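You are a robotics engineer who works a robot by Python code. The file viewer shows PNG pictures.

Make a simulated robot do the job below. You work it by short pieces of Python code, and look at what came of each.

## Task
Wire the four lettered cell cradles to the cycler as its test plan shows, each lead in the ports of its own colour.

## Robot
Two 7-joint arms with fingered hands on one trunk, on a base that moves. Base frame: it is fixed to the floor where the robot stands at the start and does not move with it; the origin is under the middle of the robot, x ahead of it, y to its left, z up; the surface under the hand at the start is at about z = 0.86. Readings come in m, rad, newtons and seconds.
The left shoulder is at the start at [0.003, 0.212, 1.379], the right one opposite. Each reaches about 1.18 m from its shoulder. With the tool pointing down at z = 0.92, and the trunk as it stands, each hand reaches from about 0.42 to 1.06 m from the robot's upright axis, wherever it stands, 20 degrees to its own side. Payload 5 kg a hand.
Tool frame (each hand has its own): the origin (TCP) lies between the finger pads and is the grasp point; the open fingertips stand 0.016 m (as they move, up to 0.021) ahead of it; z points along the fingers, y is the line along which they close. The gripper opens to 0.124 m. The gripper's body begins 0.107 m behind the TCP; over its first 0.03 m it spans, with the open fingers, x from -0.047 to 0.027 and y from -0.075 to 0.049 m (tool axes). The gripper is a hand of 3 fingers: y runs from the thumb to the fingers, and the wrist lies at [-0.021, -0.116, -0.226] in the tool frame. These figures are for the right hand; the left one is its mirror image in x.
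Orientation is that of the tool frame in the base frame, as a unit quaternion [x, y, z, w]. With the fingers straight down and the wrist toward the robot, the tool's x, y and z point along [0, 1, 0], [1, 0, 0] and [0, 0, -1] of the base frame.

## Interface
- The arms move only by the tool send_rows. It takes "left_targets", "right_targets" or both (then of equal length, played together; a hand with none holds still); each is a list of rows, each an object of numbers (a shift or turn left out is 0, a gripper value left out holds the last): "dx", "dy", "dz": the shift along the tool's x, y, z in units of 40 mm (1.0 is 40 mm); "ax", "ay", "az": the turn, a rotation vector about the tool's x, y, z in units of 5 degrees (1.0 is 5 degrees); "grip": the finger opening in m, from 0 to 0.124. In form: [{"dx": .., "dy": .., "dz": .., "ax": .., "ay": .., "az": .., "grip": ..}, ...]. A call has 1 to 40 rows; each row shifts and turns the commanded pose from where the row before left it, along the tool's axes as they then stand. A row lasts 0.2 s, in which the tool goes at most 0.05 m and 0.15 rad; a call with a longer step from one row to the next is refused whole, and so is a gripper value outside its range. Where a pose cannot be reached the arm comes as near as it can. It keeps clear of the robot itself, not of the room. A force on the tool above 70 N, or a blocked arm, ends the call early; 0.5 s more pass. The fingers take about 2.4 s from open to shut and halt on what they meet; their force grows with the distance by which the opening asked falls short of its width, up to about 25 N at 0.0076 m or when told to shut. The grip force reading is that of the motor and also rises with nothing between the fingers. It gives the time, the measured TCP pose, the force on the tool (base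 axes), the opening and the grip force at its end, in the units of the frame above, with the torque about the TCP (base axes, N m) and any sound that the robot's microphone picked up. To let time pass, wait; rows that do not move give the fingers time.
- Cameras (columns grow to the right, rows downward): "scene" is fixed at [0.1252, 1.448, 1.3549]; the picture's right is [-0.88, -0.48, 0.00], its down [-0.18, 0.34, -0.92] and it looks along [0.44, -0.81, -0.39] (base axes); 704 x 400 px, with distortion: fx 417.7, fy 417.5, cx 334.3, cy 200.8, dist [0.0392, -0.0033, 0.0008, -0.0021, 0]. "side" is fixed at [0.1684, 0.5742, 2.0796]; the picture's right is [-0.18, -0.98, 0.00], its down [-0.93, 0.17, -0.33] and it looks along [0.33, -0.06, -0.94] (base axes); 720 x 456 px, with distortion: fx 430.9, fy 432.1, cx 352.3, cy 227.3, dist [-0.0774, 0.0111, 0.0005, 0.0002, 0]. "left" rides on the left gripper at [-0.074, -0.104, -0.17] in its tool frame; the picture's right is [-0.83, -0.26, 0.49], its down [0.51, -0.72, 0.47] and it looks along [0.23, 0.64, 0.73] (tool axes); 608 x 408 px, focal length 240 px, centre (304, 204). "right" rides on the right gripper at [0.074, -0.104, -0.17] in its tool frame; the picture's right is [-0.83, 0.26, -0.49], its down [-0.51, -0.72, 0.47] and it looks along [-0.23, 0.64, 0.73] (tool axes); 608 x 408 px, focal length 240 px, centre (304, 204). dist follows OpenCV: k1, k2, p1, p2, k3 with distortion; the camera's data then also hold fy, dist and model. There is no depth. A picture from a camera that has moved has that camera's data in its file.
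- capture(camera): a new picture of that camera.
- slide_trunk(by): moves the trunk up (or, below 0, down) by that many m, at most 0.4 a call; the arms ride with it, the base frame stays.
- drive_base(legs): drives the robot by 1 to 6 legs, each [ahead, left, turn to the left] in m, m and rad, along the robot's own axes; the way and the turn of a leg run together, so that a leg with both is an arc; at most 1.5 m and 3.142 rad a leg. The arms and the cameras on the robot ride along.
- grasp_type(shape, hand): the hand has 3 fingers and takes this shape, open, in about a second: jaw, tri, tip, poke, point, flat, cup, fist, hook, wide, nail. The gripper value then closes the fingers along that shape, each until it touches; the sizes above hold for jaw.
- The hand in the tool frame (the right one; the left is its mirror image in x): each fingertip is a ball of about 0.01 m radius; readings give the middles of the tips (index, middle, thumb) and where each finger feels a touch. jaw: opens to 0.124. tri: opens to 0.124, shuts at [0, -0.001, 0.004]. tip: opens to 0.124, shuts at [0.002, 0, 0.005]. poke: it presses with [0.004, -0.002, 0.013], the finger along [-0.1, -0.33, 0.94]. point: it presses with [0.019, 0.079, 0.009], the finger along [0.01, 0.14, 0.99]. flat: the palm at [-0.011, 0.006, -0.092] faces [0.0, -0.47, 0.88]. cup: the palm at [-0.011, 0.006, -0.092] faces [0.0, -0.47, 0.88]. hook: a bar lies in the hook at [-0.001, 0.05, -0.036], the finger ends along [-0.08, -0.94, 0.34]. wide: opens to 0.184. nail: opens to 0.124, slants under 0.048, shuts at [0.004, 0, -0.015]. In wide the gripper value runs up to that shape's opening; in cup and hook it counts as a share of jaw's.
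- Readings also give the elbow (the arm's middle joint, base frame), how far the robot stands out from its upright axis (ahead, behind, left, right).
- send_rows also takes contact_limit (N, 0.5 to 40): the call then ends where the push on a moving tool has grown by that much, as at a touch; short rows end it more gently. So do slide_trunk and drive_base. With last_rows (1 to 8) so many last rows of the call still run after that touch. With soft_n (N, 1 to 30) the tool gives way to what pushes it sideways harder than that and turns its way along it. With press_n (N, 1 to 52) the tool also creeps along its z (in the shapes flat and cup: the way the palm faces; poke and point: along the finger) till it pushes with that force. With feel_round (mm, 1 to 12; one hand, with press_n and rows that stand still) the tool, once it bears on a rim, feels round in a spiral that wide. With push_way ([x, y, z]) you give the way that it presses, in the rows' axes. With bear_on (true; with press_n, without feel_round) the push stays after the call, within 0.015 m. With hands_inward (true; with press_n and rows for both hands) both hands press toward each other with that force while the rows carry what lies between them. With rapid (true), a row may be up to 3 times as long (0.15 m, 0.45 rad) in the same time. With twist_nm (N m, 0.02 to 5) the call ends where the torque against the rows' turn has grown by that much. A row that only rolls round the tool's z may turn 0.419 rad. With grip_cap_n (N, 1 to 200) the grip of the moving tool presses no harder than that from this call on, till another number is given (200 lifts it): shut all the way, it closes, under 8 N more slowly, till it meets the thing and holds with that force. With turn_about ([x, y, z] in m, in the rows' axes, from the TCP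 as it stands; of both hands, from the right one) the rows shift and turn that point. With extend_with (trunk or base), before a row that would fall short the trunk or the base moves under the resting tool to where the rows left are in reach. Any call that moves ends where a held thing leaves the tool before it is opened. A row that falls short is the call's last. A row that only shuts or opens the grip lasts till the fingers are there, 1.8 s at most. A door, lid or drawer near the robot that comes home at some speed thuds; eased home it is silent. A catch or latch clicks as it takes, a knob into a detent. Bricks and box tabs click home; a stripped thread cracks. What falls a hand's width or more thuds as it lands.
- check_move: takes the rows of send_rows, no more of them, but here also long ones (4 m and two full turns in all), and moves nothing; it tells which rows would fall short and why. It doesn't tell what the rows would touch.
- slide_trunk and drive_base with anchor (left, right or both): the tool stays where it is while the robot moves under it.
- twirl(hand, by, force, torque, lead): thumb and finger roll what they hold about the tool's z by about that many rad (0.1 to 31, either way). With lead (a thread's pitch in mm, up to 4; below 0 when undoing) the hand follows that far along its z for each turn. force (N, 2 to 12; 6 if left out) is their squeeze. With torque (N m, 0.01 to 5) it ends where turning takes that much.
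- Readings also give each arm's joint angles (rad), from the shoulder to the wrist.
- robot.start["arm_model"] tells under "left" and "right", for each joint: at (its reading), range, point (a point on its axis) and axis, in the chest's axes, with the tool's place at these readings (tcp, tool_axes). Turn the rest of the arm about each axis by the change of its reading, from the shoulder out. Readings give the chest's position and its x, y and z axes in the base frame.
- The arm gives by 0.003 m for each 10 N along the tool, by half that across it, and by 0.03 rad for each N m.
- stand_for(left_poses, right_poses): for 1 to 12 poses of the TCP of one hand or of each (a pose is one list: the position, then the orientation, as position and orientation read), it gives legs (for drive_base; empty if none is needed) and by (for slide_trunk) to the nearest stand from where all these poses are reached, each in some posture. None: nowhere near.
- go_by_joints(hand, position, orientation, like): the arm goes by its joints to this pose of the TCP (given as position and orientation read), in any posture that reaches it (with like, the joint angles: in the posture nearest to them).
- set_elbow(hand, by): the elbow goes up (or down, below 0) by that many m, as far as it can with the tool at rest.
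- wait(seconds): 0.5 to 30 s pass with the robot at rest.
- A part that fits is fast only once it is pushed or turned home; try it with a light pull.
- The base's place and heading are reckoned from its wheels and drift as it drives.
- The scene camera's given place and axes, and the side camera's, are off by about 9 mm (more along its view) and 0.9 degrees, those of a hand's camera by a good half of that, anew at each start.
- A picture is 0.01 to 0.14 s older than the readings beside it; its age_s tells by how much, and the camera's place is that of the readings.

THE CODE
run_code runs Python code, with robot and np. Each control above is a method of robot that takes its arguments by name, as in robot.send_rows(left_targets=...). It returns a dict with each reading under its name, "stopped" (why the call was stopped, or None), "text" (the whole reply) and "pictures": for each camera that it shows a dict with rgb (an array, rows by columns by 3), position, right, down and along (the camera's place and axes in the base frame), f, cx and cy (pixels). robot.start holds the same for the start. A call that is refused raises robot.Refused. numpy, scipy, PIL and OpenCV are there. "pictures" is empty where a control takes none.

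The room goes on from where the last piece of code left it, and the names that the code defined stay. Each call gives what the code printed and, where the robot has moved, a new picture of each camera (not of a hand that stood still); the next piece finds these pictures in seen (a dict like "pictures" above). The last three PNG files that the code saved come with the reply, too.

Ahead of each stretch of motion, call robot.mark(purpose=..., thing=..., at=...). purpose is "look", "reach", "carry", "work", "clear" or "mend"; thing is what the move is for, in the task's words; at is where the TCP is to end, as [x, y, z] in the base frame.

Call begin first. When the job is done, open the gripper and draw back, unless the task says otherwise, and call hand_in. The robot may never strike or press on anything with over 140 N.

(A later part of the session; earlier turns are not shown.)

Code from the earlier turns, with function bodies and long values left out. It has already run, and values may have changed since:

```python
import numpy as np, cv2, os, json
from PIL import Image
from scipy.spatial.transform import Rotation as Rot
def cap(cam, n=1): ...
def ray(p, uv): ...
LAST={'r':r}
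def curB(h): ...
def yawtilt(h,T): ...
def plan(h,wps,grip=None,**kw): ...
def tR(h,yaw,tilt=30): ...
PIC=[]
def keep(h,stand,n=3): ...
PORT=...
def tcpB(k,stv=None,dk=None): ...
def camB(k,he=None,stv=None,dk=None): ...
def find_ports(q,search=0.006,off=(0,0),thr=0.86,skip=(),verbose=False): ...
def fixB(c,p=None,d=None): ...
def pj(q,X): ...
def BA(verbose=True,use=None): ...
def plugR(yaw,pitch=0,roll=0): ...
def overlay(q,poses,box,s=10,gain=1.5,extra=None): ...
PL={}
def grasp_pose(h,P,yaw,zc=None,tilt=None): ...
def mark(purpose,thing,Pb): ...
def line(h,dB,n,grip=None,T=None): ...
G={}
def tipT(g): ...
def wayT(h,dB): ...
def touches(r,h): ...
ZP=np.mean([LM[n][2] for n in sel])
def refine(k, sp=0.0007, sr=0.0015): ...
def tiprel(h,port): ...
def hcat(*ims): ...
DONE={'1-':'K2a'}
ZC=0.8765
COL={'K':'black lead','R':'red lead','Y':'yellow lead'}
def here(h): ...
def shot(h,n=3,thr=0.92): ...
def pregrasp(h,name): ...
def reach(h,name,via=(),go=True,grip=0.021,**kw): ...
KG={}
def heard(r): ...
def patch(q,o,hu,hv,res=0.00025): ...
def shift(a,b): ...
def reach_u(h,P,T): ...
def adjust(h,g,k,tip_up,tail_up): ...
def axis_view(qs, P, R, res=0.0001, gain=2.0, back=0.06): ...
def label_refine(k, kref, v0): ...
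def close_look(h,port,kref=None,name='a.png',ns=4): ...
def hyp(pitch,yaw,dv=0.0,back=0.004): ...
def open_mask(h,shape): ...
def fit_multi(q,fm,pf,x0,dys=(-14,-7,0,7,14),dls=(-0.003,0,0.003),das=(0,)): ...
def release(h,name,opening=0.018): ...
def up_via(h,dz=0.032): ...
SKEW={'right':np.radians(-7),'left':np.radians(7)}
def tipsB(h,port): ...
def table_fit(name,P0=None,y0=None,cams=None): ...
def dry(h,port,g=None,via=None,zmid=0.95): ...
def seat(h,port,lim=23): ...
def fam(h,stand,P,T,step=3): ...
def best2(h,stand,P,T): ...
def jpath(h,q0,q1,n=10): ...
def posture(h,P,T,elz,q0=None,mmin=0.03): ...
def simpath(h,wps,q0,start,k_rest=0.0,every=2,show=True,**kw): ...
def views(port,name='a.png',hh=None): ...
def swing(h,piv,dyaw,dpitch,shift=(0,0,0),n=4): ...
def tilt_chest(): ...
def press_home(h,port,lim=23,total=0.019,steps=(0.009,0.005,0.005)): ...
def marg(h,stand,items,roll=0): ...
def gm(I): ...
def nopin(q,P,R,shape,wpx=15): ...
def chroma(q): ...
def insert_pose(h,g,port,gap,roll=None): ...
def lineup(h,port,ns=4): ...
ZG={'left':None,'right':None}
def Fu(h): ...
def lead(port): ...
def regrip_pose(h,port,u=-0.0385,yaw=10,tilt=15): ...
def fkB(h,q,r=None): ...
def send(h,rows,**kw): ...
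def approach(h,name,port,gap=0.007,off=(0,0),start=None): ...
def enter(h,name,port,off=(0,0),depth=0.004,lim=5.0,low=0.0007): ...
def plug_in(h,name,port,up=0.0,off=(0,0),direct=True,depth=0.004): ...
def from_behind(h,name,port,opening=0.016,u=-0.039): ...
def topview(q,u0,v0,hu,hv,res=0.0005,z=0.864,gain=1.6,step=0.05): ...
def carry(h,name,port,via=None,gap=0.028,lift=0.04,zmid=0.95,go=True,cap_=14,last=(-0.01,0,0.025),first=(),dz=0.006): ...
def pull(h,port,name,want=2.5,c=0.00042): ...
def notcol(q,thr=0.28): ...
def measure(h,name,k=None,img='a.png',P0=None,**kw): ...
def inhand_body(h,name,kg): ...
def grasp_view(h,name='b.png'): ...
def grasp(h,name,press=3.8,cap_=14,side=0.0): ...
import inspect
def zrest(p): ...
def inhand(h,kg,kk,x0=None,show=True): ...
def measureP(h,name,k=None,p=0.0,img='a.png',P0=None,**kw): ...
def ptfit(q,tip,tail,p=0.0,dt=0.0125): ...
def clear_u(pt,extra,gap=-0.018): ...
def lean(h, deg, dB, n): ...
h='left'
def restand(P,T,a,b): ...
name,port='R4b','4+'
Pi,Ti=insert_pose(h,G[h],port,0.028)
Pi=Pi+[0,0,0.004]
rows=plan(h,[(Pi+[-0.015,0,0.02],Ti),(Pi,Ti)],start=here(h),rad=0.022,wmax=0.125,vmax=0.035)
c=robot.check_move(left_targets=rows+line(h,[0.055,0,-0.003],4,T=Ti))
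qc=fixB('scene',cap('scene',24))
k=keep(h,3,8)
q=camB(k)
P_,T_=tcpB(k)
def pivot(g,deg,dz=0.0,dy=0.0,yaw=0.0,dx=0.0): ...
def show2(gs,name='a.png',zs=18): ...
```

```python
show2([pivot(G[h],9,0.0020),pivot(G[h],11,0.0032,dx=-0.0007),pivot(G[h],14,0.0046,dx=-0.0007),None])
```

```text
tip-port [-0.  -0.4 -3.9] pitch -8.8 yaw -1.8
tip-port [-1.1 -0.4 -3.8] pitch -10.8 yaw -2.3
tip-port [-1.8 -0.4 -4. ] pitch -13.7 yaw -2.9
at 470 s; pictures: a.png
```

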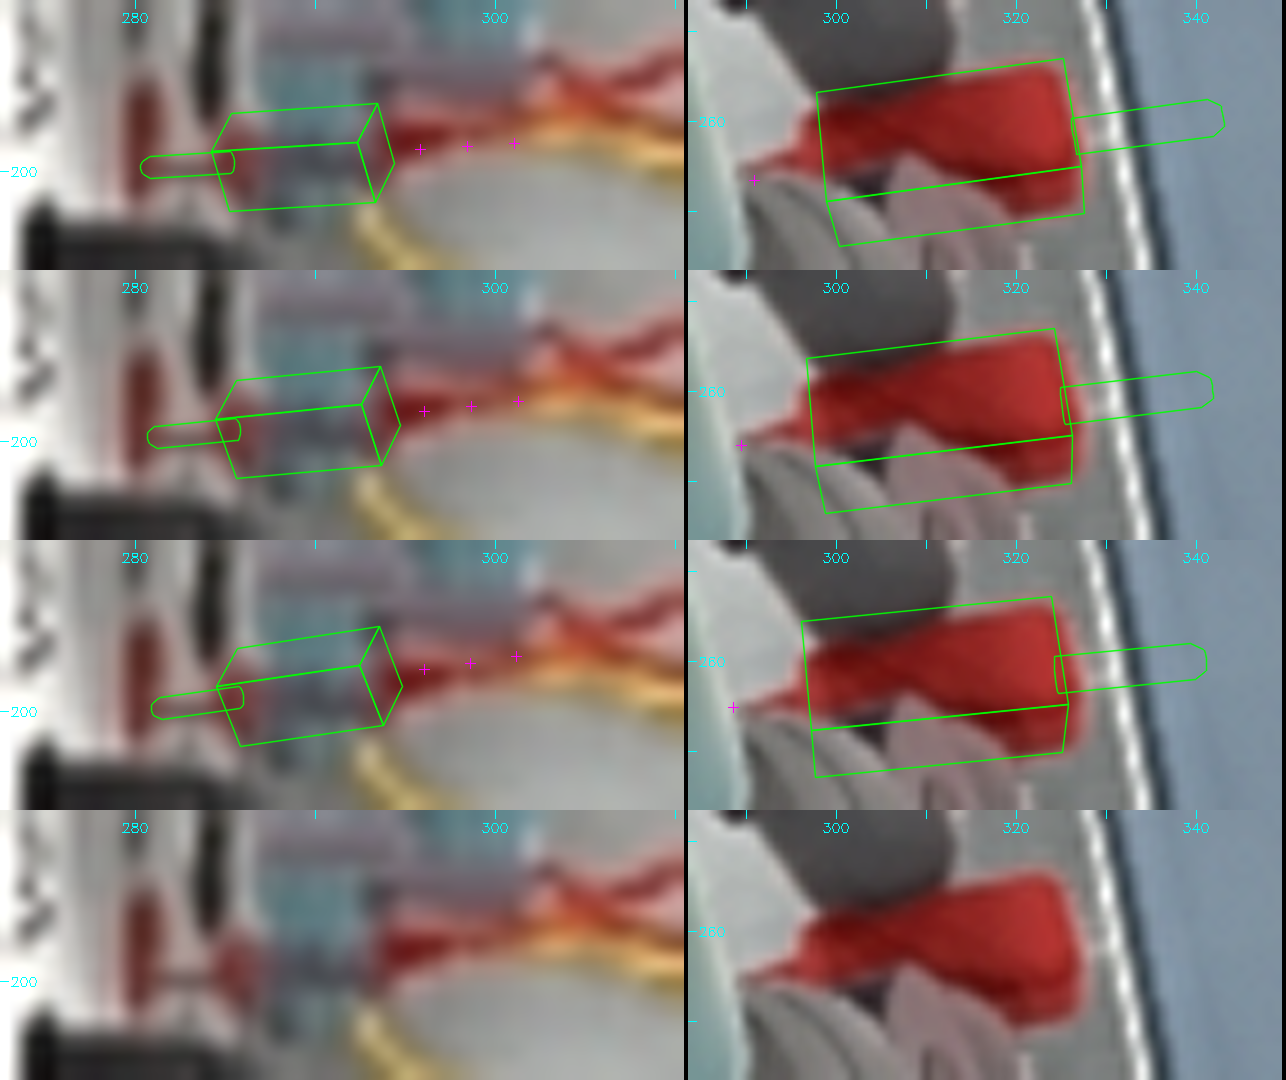

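```python
G[h]=pivot(G[h],11,0.0034,dx=-0.0003,yaw=1.0)
Pi,Ti=insert_pose(h,G[h],port,0.005); Pi=Pi+[0,0,-0.0004]; print(np.degrees(yawtilt(h,Ti)))
Pc_,Tc_=curB(h); rows=line(h,[-0.005,0,0],1)+plan(h,[(Pi+[-0.001,0,0],Ti)],start=(Pc_+[-0.003,0,0],Tc_),vmax=0.008,vend=0.003,wmax=0.05)
c=robot.check_move(left_targets=rows+line(h,[0.03,0,0],2,T=Ti)); print(c['text'][:100])
if c['text'].startswith('every row is in reach'):
    mark('mend',COL['R'],Pi); r=send(h,rows); print(tiprel(h,port))
    qc=fixB('scene',cap('scene',24)); k=keep(h,3,8); k['obs']={}; q=camB(k); P_,T_=tcpB(k); show2([None,G[h]])
```

```text
[  9.18472457  24.94493078 -13.88196179]
every row is in reach
left fingertips at the last pose, as now bent (base frame): [[0.801, 0.563, 0.
t 471.1 left stopped None | B [-0.0432 -0.1144  0.8983] yaw 9.0 tilt 25.0 roll -14.0 | F [ 0.5 -0.4  0.1] w 0.0089 gf 5.8 | q [1.311, 0.543, -1.538, 1.328, 0.792, -1.574, 2.894] el [-0.43  0.12  1.23]
    left_touch: [[-0.0034, 0.0048, 0.005], -, [-0.0025, -0.0084, 0.0039]] / left joints allow a turn about the tool's z of: [6.283, -1.745]
[-6.7 -0.4 -2.9]
tip-port [-6.9 -0.8 -2.2] pitch 0.1 yaw -0.1
at 472 s; pictures: scene, left, side, a.png
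```

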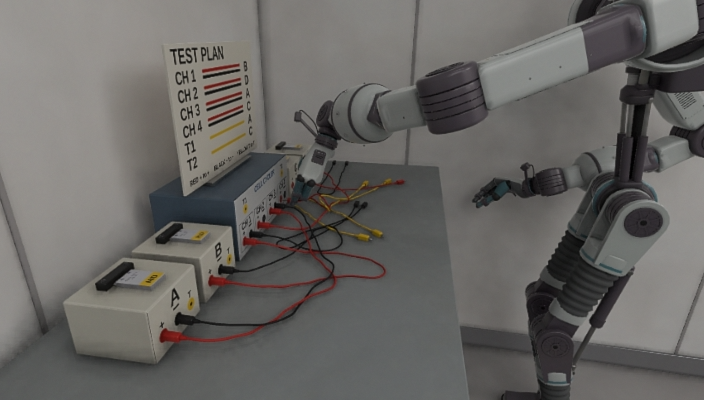

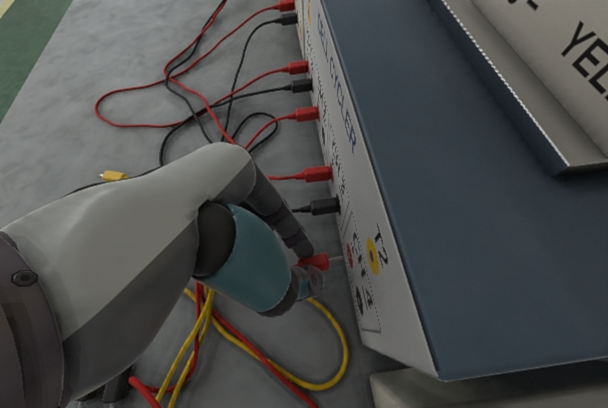

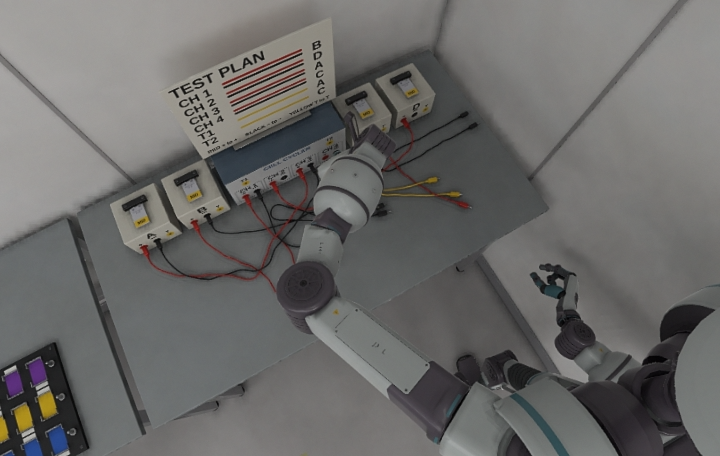

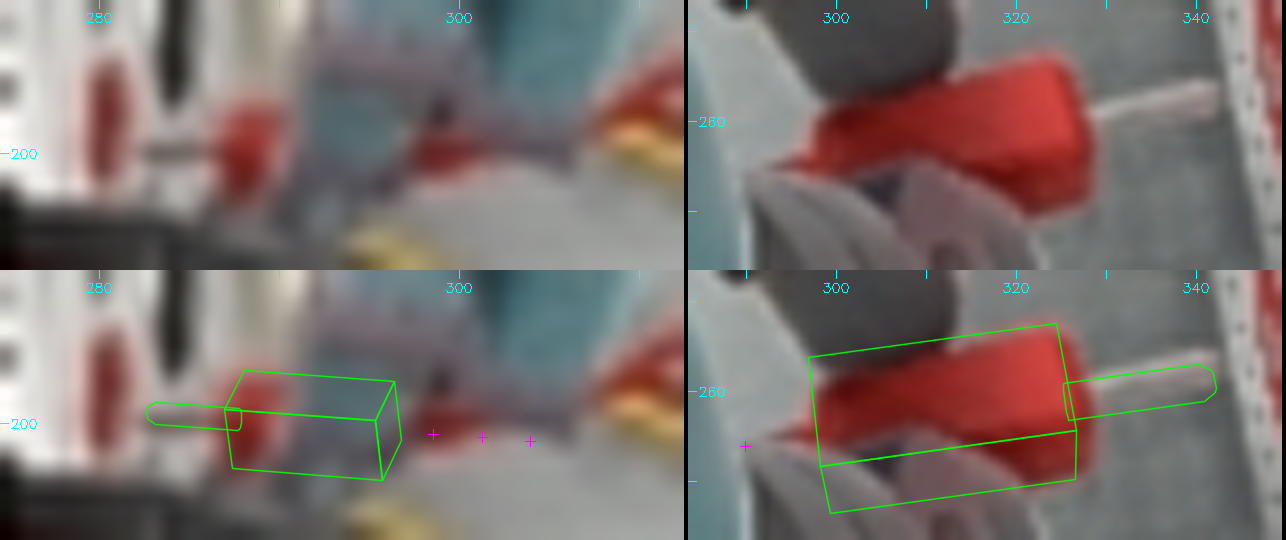

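```python
k['obs']=find_ports(camB(k),thr=0.85,skip=DONE,verbose=True); refine(k); q=camB(k); P_,T_=tcpB(k)
def tri(obs):
    A=np.zeros((3,3)); b=np.zeros(3)
    for q_,uv in obs:
        v=ray(q_,[uv])[0]; v=v/np.linalg.norm(v); M=np.eye(3)-np.outer(v,v); A+=M; b+=M@q_['position']
    return np.linalg.solve(A,b)
tipX=tri([(q,(342.4,257.7)),(qc,(282.6,199.85))]); tailX=tri([(q,(292,265.5)),(qc,(298,200.0))]); print(((tipX-PORT[port])*1e3).round(1),((tailX-PORT[port])*1e3).round(1))
ex=[(PORT[port]+[-d,0,0])[None] for d in(0,0.007,0.022,0.047)]
c=pj(qc,PORT[port])[0]
Image.fromarray(hcat(overlay(qc,[],(c[0]-6,c[1]-8,c[0]+22,c[1]+8),22,gain=2.4,extra=ex),overlay(q,[],(318,238,364,272),14,gain=1.8,extra=ex))).save('a.png')
```

```text
2- cc 0.867 True [ 3.1 -2.1]
    4+ cc 0.919 True [ 1.  -1.6]
    4- cc 0.931 True [ 1.2 -1.4]
    T1 cc 0.695 True [ 3.4 -4.1]
    T2 cc 0.968 True [ 1.  -0.8]
   refine n=4 [-0.7 -0.2 -0.5  0.3 -0.9 -0.1] rms px 0.17
[-6.1 -0.5 -3.4] [-52.2  -1.7  -0.9]
at 472 s; pictures: a.png
```

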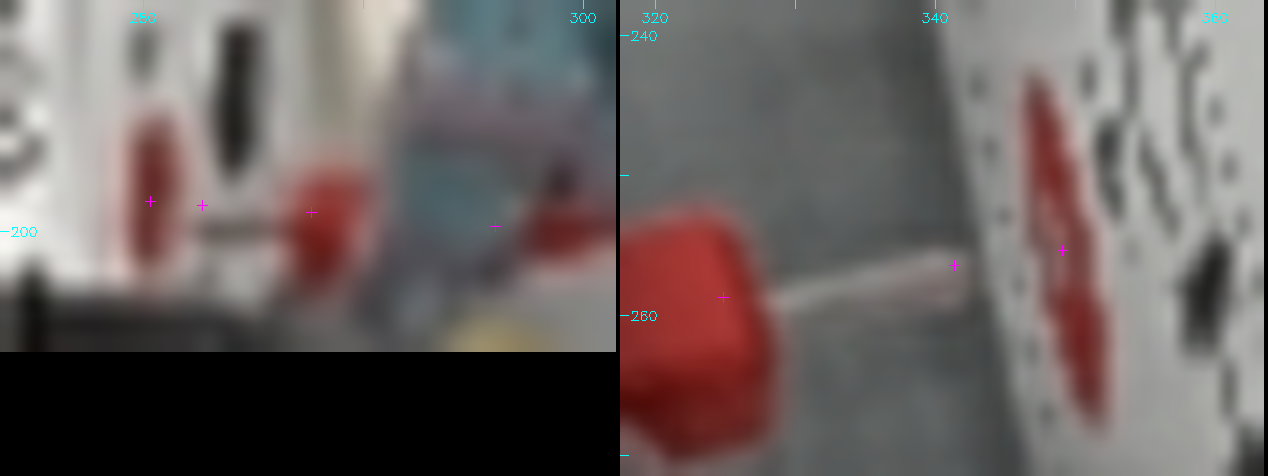

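```python
def plug_in2(h,name,port,off=(0,0),depth=0.004,dz=None,dv=0.0):
    ok=enter(h,name,port,off=off,depth=depth); d=tiprel(h,port)
    if ok:
        if dz is None: dz=-0.0012-0.5*np.clip(d[2]*1e-3+0.0007-off[1],-0.001,0.003)
        go=0.0115-depth
        r=send(h,line(h,[go*0.25,dv-0.5*np.clip(d[1]*1e-3-off[0],-0.002,0.002),dz],1)+line(h,[go*0.75,lead(port)*0.5,-0.0006],3),contact_limit=12); d=tiprel(h,port); print('   tip',d,'chest %.4f'%tilt_chest()); ok='snap' in heard(r)
        if not ok and d[0]>7.5 and d[2]<1.5+off[1]*1e3 and not r['stopped']:
            r=send(h,line(h,[0.0095+(21+Fu(h))*0.0004,lead(port)*0.7,-0.001],7),contact_limit=26+min(Fu(h),0),grip_cap_n=22); print('   tip',tiprel(h,port),'fingers',tipsB(h,port).tolist(),'chest %.4f'%tilt_chest()); ok='snap' in heard(r)
        if ok: ok=pull(h,port,name)
    print('SEATED' if ok else 'NOT SEATED')
    if not ok: views(port,hh=h)
    return ok
ok=plug_in2(h,name,port,off=(0.0002,0.0007),depth=0.0038,dz=-0.0016)
```

```text
t 473.3 left stopped None | B [-0.033  -0.1129  0.9025] yaw 9.6 tilt 25.0 roll -13.7 | F [-2.1 -0.   0.3] w 0.0088 gf 12.0 | q [1.316, 0.525, -1.532, 1.29, 0.794, -1.574, 2.875] el [-0.43  0.12  1.23]
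    left_touch: [[-0.0015, 0.0053, 0.0043], -, [-0.0014, -0.0078, 0.0042]] / left joints allow a turn about the tool's z of: [6.283, -1.571]
   tip [3.5 1.6 1.3]
t 474.6 left stopped None | B [-0.0277 -0.113   0.9024] yaw 9.7 tilt 25.0 roll -13.7 | F [-8.1  1.1  2. ] w 0.008 gf 14.1 | q [1.328, 0.515, -1.546, 1.265, 0.806, -1.562, 2.869] el [-0.42  0.11  1.23]
    left_touch: [[-0.0025, 0.0051, 0.0052], -, [-0.0011, -0.0074, 0.0039]] / left joints allow a turn about the tool's z of: [6.283, -1.571]
   tip [8.8 1.5 1.2] chest 0.1101
t 476.4 left stopped None | B [-0.0171 -0.1141  0.9034] yaw 9.7 tilt 24.6 roll -13.6 | F [-18.5   2.4   6.3] w 0.0079 gf 21.8 | q [1.33, 0.492, -1.538, 1.213, 0.808, -1.552, 2.841] el [-0.42  0.1   1.23]
    left_touch: [[-0.0023, 0.0077, 0.0059], -, [0.0042, -0.0058, 0.0017]] / left joints allow a turn about the tool's z of: [6.283, -1.396] / heard: snap
   tip [19.3  0.4  1.9] fingers [[-14.6, 14.4, 2.6], [-18.8, -13.1, 8.6]] chest 0.1082
t 477.2 left stopped None | B [-0.0192 -0.1136  0.9031] yaw 9.5 tilt 25.0 roll -13.8 | F [-2.5 -0.1  3.7] w 0.0078 gf 21.9 | q [1.326, 0.503, -1.534, 1.236, 0.801, -1.557, 2.852] el [-0.43  0.1   1.23]
    left_touch: [[-0.002, 0.0062, 0.0052], -, [0.0019, -0.0057, 0.0033]] / left joints allow a turn about the tool's z of: [6.283, -1.571]
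   pull -2.5 N
t 478.3 left stopped None | B [-0.0198 -0.1144  0.9023] yaw 9.4 tilt 25.2 roll -13.7 | F [4.1 1.2 3.9] w 0.0076 gf 22.0 | q [1.325, 0.504, -1.534, 1.244, 0.798, -1.559, 2.857] el [-0.42  0.11  1.23]
    left_touch: [[-0.002, 0.0072, 0.0048], -, [0.0025, -0.0061, 0.0035]] / left joints allow a turn about the tool's z of: [6.283, -1.571]
   pull 4.1 N
SEATED
at 478 s; pictures: scene, left, side
```

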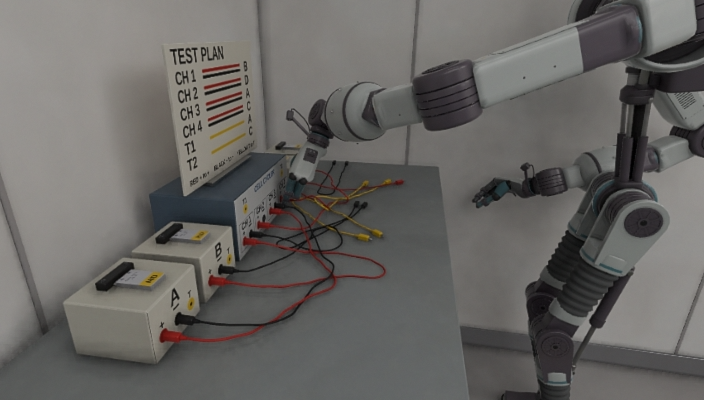

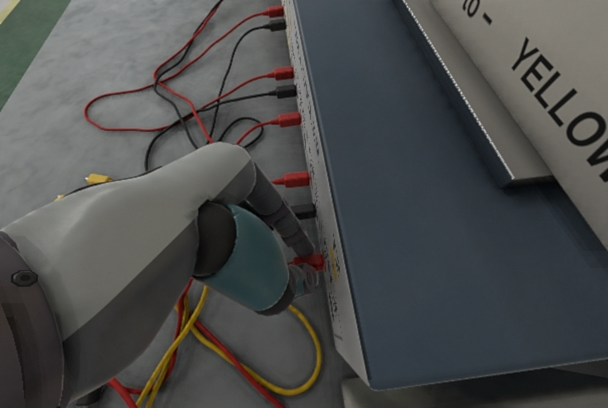

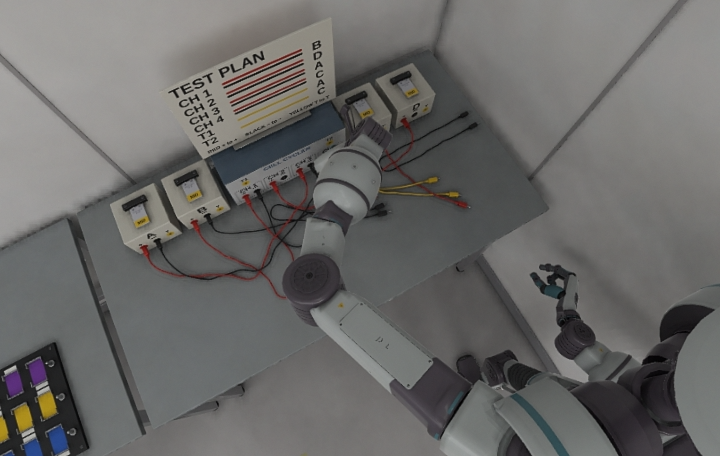

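```python
qs=fixB('side',cap('side',16)); qc=fixB('scene',cap('scene',16))
Image.fromarray(topview(qs,-0.2,-0.36,0.2,0.29,0.0004,ZP,1.9,0.05)).save('a.png')
Image.fromarray(overlay(qc,[],(290,150,420,250),11,gain=2.0)).save('b.png')
kk=PIC[-3]; print(tcpB(kk)[0])
Image.fromarray(np.vstack([overlay(camB(p),[],(90,260,330,408),5,gain=1.8) for p in(PIC[-3],PIC[-1])])).save('c.png')
```

```text
[-0.03508197 -0.11324924  0.90435472]
at 478 s; pictures: a.png, b.png, c.png
```

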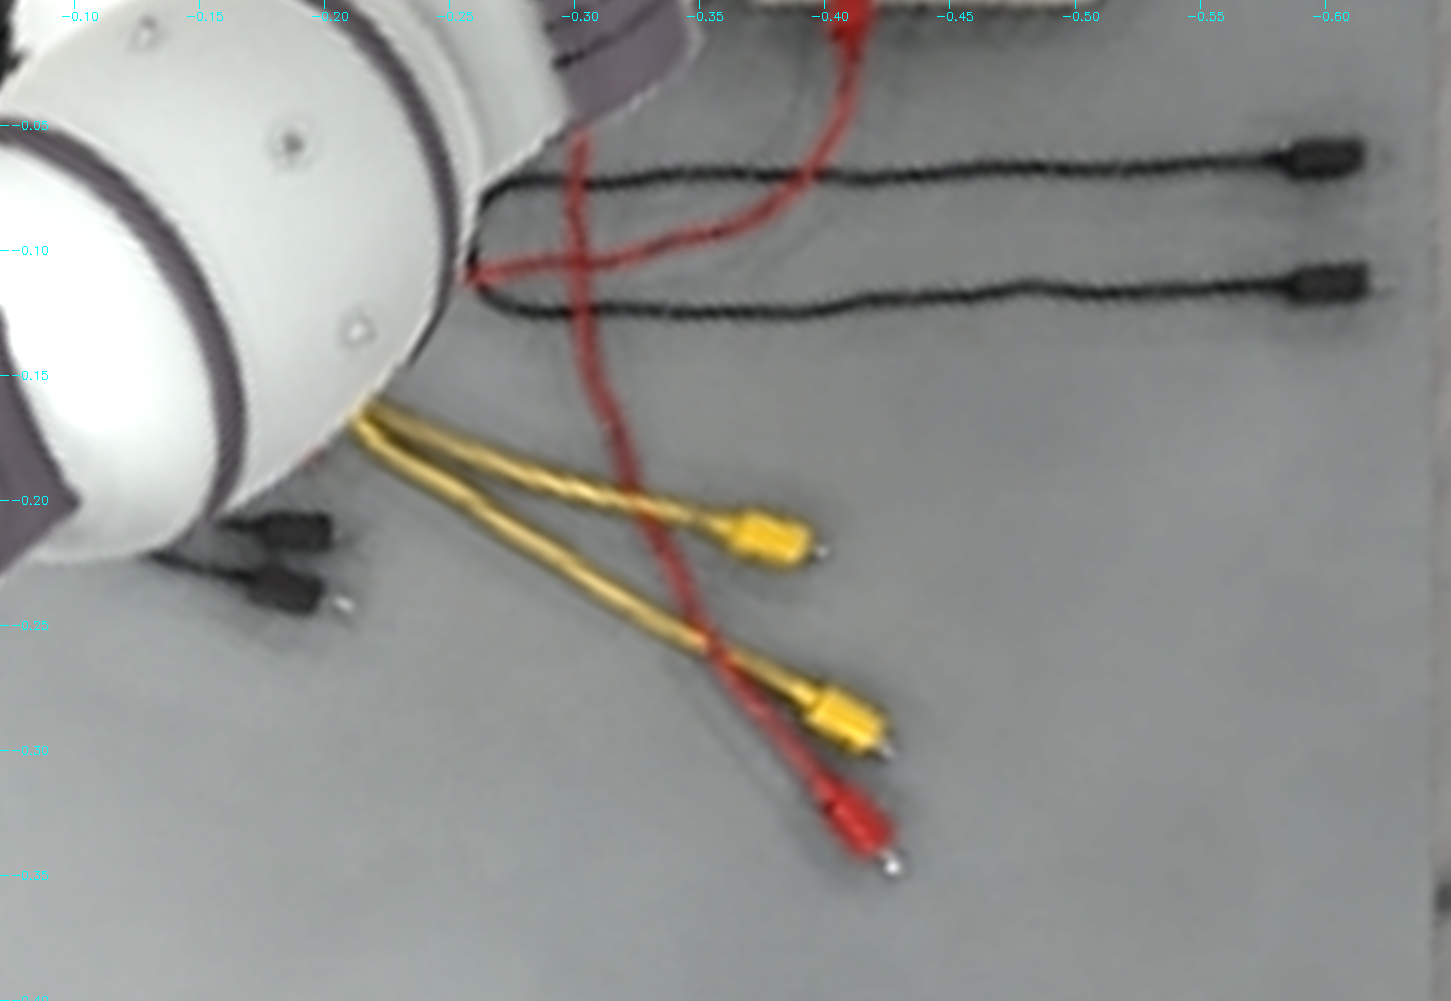

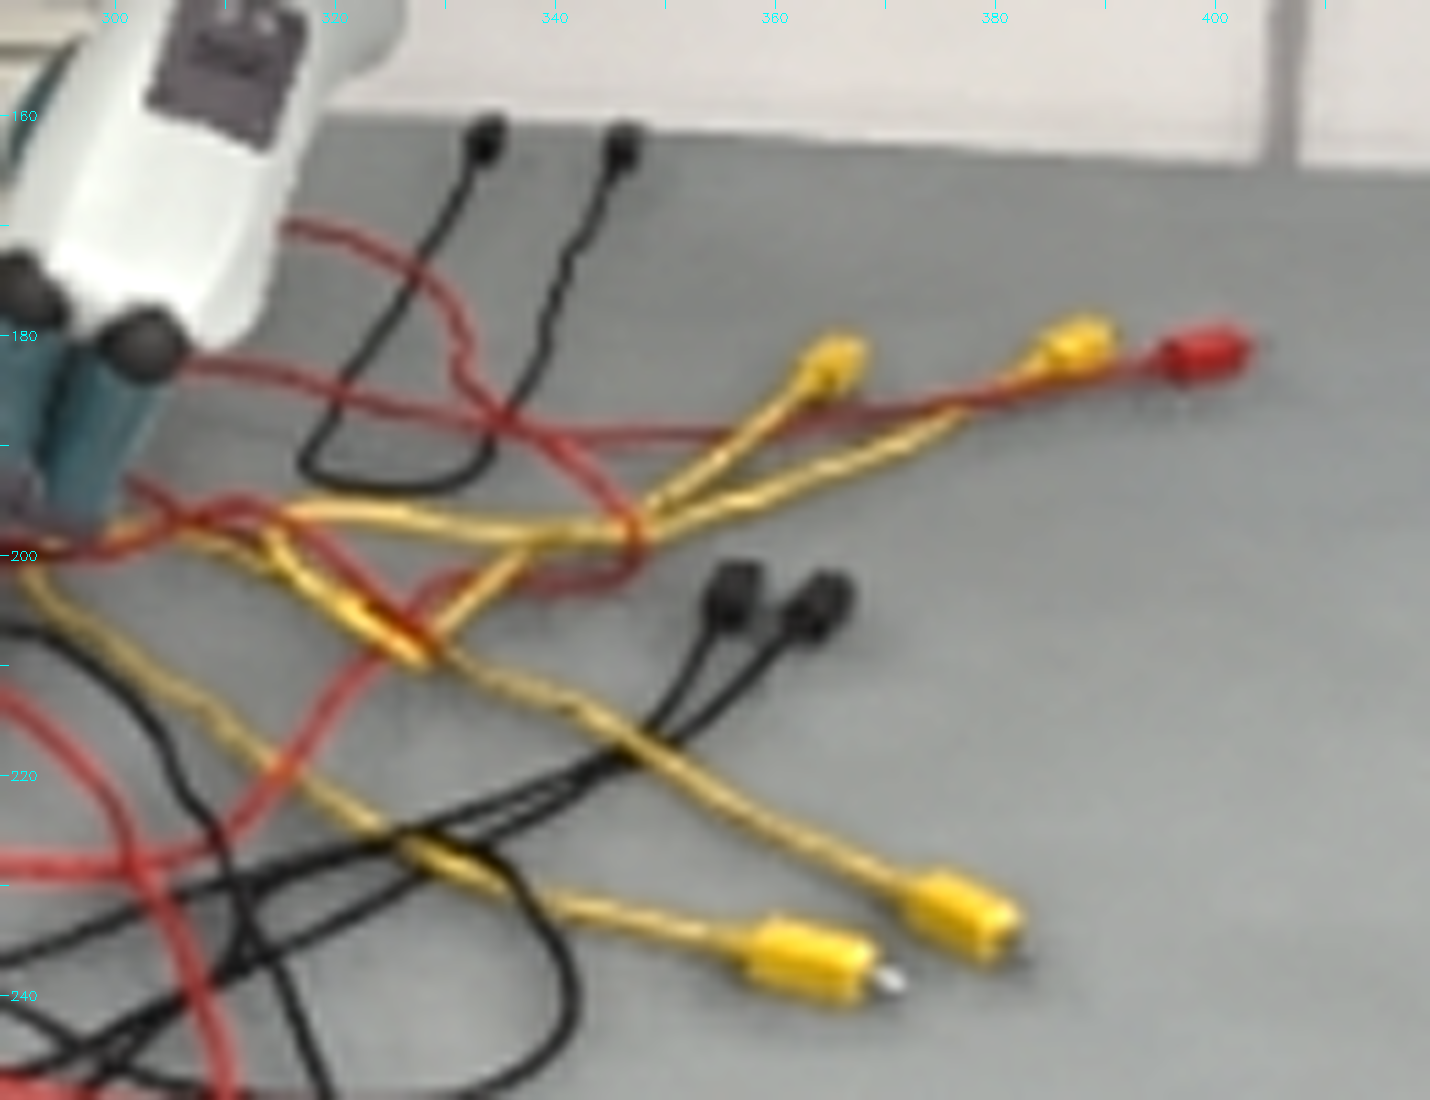

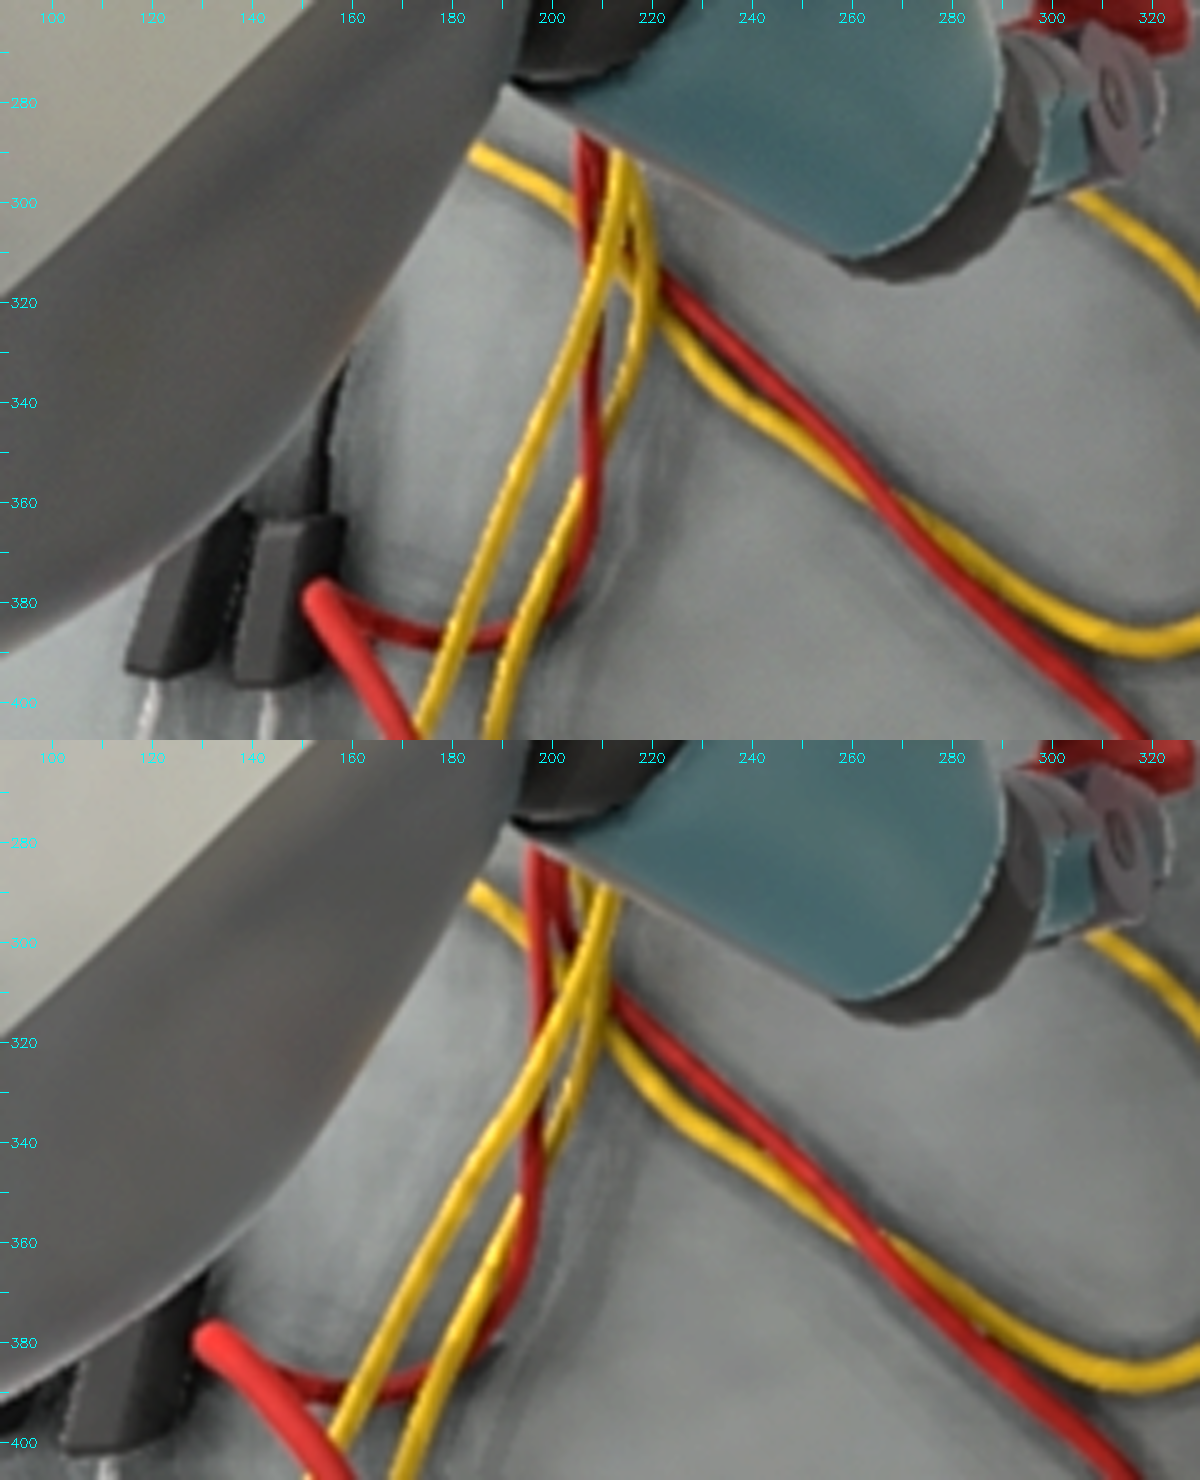

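```python
table_fit('K3b',P0=np.r_[-0.237,-0.184,ZP],y0=np.radians(-103),cams=[qs]); table_fit('K3a',P0=np.r_[-0.2128,-0.1874,ZP],y0=np.radians(-95),cams=[qs])
Pp_,Tg,Pg=pregrasp(h,'K3b'); print(np.degrees(yawtilt(h,Tg)))
release(h,'R4b',0.018)
via=up_via(h,0.04)+[(np.array([-0.10,-0.125,0.965]),tR(h,-12,18)),(Pp_+[0.015,0.006,0.05],tR(h,-85,15))]
k=reach(h,'K3b',via=via,rad=0.02,grip=0.018)
```

```text
K3b [-0.2358 -0.1859  0.8655] -104.8 rms 5.8
K3a [-0.2149 -0.1892  0.8655] -99.9 rms 9.4
[-95.78513384  15.           0.        ]
t 481.2 left stopped None | B [-0.0172 -0.1143  0.915 ] yaw 9.4 tilt 25.2 roll -13.7 | F [ 0.6 -0.1 -0.4] w 0.0207 gf 0.1 | q [1.337, 0.506, -1.524, 1.248, 0.801, -1.574, 2.847] el [-0.43  0.11  1.23]
    left joints allow a turn about the tool's z of: [6.283, -1.571]
t 486.4 left stopped None | B [-0.2374 -0.169   0.8987] yaw -95.9 tilt 14.8 roll -0.2 | F [-0.4  0.  -0.1] w 0.0207 gf 0.1 | q [1.47, 0.939, -1.909, 1.955, 0.534, -0.761, 1.621] el [-0.52  0.28  1.3 ]
    left joints allow a turn about the tool's z of: [6.283, -2.094]
   refine n=7 [ 0.2 -0.2 -0.5  0.8 -1.   0.3] rms px 0.06
    K3b [-0.2352 -0.1856  0.8655] yaw -109.3 rms 7.8 moved [0.6 0.3 0. ] -4.5
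at 486 s; pictures: scene, right, left, side, a.png
```

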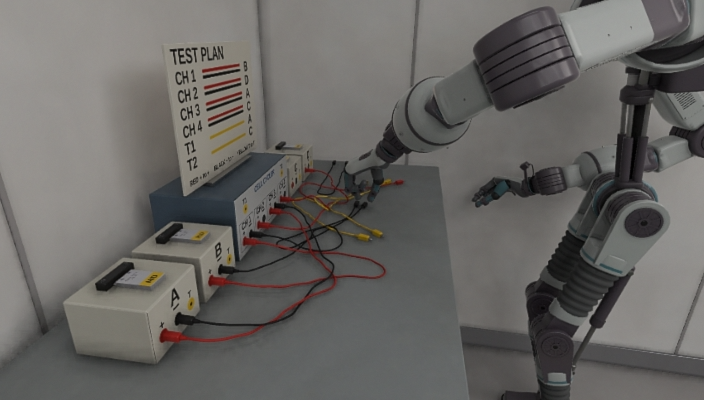

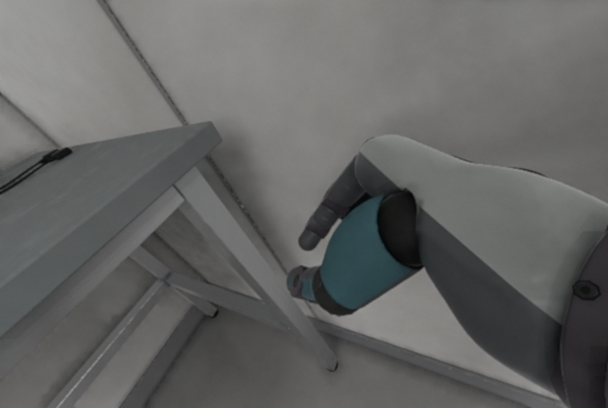

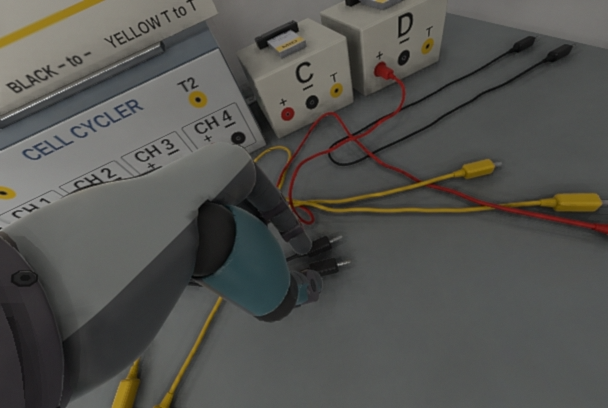

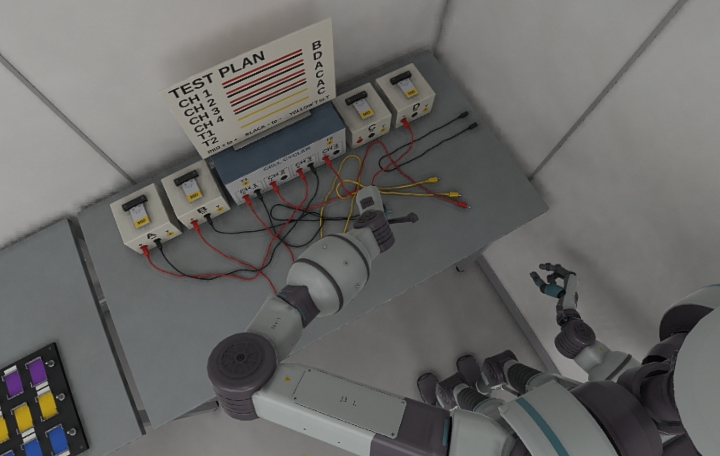

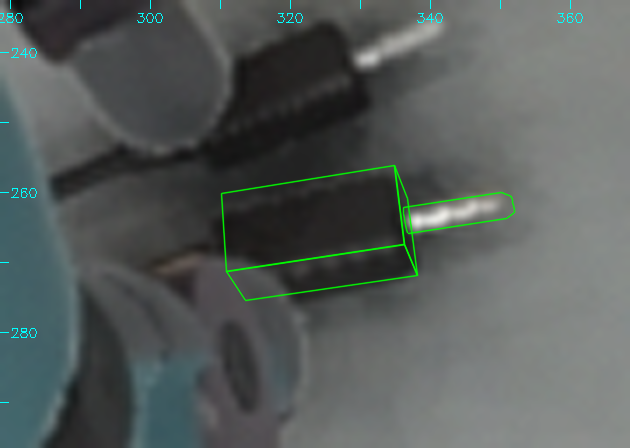

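```python
q=camB(k); Pa,ya=ptfit(q,(341.8,236.3),(298,254.8),0,dt=0.026); PL['K3a']=(Pa,ya,0); print(Pa,np.degrees(ya))
Pb,yb=PL['K3b'][:2]; c=pj(q,Pb)[0]
Image.fromarray(overlay(q,[(Pa,plugR(ya)),(Pb,plugR(yb))],(275,222,362,285),11,gain=2.4)).save('a.png')
Rb=plugR(yb)
for d in(-0.0125,0.0125,0.0275): print(d,(Rb.T@(Pa+plugR(ya)[:,0]*d-Pb)*1e3).round(1))
Pg,Tg=grasp_pose(h,Pb,yb+SKEW[h],zc=ZC); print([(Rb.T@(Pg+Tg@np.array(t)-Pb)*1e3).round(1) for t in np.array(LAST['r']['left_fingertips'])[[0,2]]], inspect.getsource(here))
```

```text
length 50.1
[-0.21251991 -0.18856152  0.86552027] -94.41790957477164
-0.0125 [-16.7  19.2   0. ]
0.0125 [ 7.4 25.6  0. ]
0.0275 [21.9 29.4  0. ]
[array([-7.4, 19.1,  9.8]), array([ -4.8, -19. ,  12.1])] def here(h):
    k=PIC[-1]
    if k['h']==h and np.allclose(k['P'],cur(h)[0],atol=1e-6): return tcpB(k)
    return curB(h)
at 486 s; pictures: a.png
```

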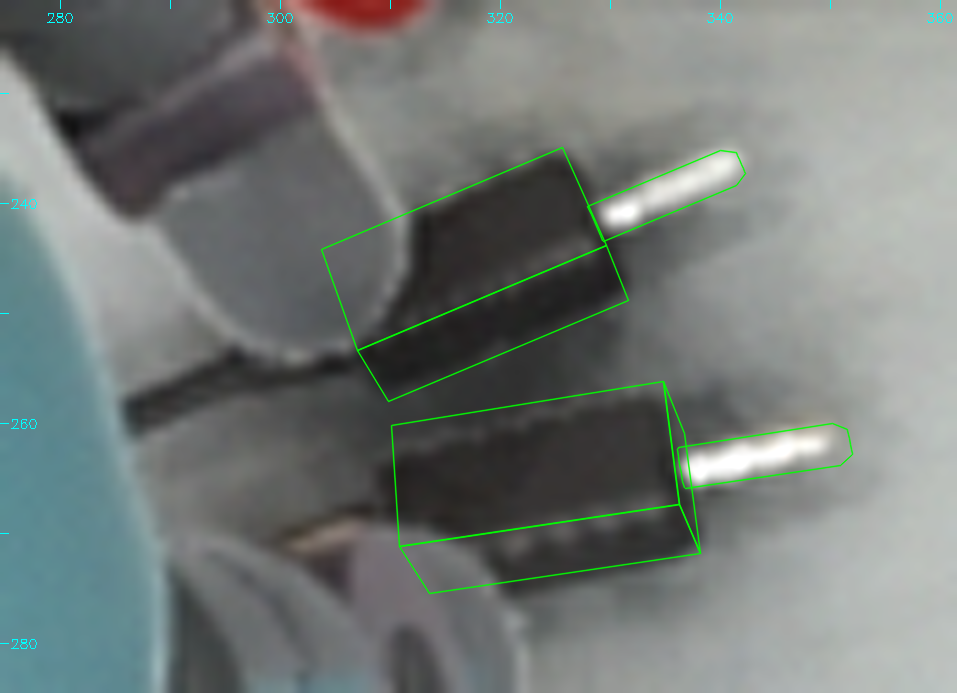

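```python
Pb,yb=ptfit(q,(350.4,261.6),(309.5,269.3),0,dt=0.0125); PL['K3b']=(Pb,yb,0); print(Pb,np.degrees(yb))
Rb=plugR(yb); Pg,Tg=grasp_pose(h,Pb,yb+SKEW[h]-np.radians(2),zc=ZC); ti=np.array(LAST['r']['left_fingertips'])[0]; i0=Rb.T@(Pg+Tg@ti-Pb); print(i0,Pg)
def at_idx(x,y,z): 
    P=Pg+Rb@np.array([x*1e-3-i0[0],y*1e-3-i0[1],0]); P[2]=z; return (P,Tg)
wps=[at_idx(21,14.3,0.895),at_idx(22.5,14.3,0.8800),at_idx(10,13.5,0.8793),at_idx(-7,12,0.8793)]
mark('reach',COL['K'],wps[-1][0]); rows=plan(h,wps,start=here(h),vmax=0.008,vend=0.003,rad=0.004); print(len(rows))
r=send(h,rows); touches(r,h); k=shot(h); q=camB(k)
Image.fromarray(overlay(q,[(Pa,plugR(ya)),(Pb,plugR(yb))],(270,215,362,290),10,gain=2.4)).save('a.png')
```

```text
length 41.2
[-0.23538295 -0.1841451   0.86552027] -107.1806708637657
[-0.00677854  0.0193179   0.00980167] [-0.23307585 -0.17695552  0.87997547]
11
t 489.0 left stopped None | B [-0.2431 -0.1738  0.8799] yaw -100.1 tilt 15.3 roll 0.0 | F [0.  0.4 0.1] w 0.0186 gf 0.1 | q [1.456, 0.929, -1.936, 1.923, 0.518, -0.679, 1.581] el [-0.51  0.28  1.3 ]
    left joints allow a turn about the tool's z of: [6.283, -2.094]
   tips [-0.0018, 0.019, 0.0053] [0.0004, -0.0205, 0.0036] mid [0.0131, -0.0039, -0.0571] | tip z [np.float64(0.8753), np.float64(0.8763)] touch z None
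   refine n=7 [ 0.2 -0.2  0.4  1.3 -0.6  0.3] rms px 0.06
at 489 s; pictures: scene, left, side, a.png
```

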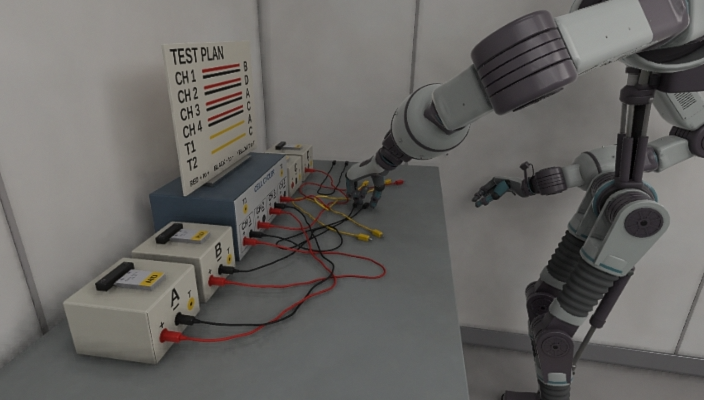

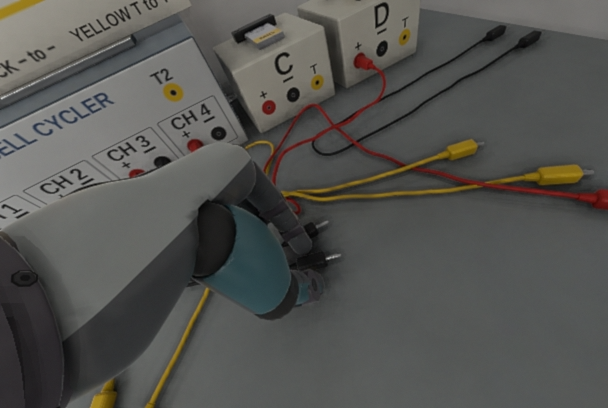

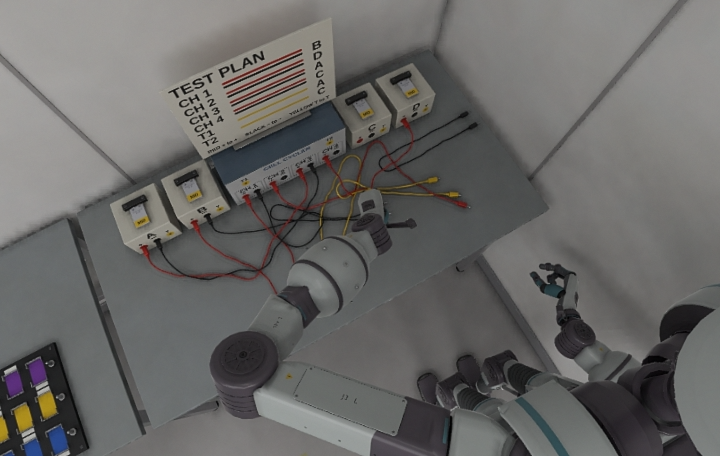

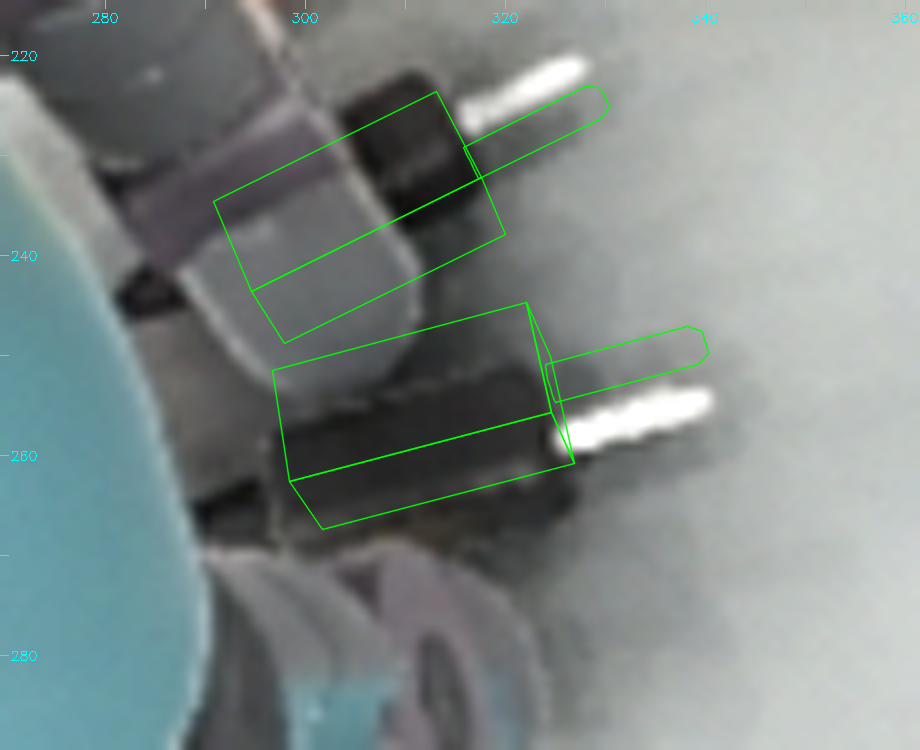

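```python
def grasp_here(h,name,d=(0,0),press=3.8,cap_=14):
    ZG[h]=None; r=LAST['r']; dz=float(np.clip(0.8786-curB(h)[0][2],-0.006,0.0)) if r[h+'_force'][2]<1.5 else 0.0
    r=send(h,line(h,[d[0],d[1],dz],1)+[{}]*3+[dict(grip=0.0),{},{}],press_n=press,push_way=wayT(h,[0,0,-1]),grip_cap_n=cap_)
    if r[h+'_grasp_force']<5: r=send(h,[dict(grip=0.0),{},{}],grip_cap_n=cap_)
    touches(r,h); KG[h]=shot(h,2); G[h]=inhand_body(h,name,KG[h]); grasp_view(h)
    sk=abs(np.degrees(yawtilt(h,insert_pose(h,G[h],'1+',0,roll=0)[1])[0]))
    return r[h+'_grasp_force']>5 and 0.003<r[h+'_grip_width']<0.0095 and abs(tcpB(KG[h])[0][2]-0.8772)<0.0018 and 3<sk<16
name,port='K3b','4-'
ok=grasp_here(h,name,d=(-Rb[:2,0]*0.001)); print(ok)
qc=fixB('scene',cap('scene',12)); P_,T_=tcpB(KG[h]); g=G[h]; gB=(P_+T_@g[0],T_@g[1]); c=pj(qc,gB[0])[0]
Image.fromarray(np.vstack([overlay(qc,x_,(c[0]-30,c[1]-12,c[0]+18,c[1]+16),16,gain=2.2,extra=[(gB[0]-gB[1][:,0]*d)[None] for d in(0.022,0.04)]) for x_ in([gB],[])])).save('a.png')
```

```text
t 492.2 left stopped None | B [-0.2427 -0.1727  0.8772] yaw -100.1 tilt 15.1 roll -0.2 | F [-0.9 -1.1  5. ] w 0.0046 gf 14.0 | q [1.445, 0.929, -1.932, 1.92, 0.515, -0.677, 1.58] el [-0.51  0.28  1.29]
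    left_touch: [[-0.0017, 0.0067, 0.0047], -, [0.0017, -0.0095, 0.0073]] / left joints allow a turn about the tool's z of: [6.283, -2.269]
   tips [-0.0028, 0.0125, 0.0053] [-0.0005, -0.0143, 0.0034] mid [0.0135, -0.0031, -0.0709] | tip z [np.float64(0.8728), np.float64(0.8741)] touch z [np.float64(0.8731), None, np.float64(0.8697)]
   refine n=7 [-1.1 -0.3 -0.   0.7 -0.9  0.4] rms px 0.05
   in hand [-0.0038 -0.0004  0.0131] skew -10.5 tip [-0.0299 -0.0054  0.0202] rms 13.1 [11.2 18.9 11.2 18.9 11.3] tcp z at grasp 0.8771
True
at 492 s; pictures: scene, left, side, b.png, a.png
```

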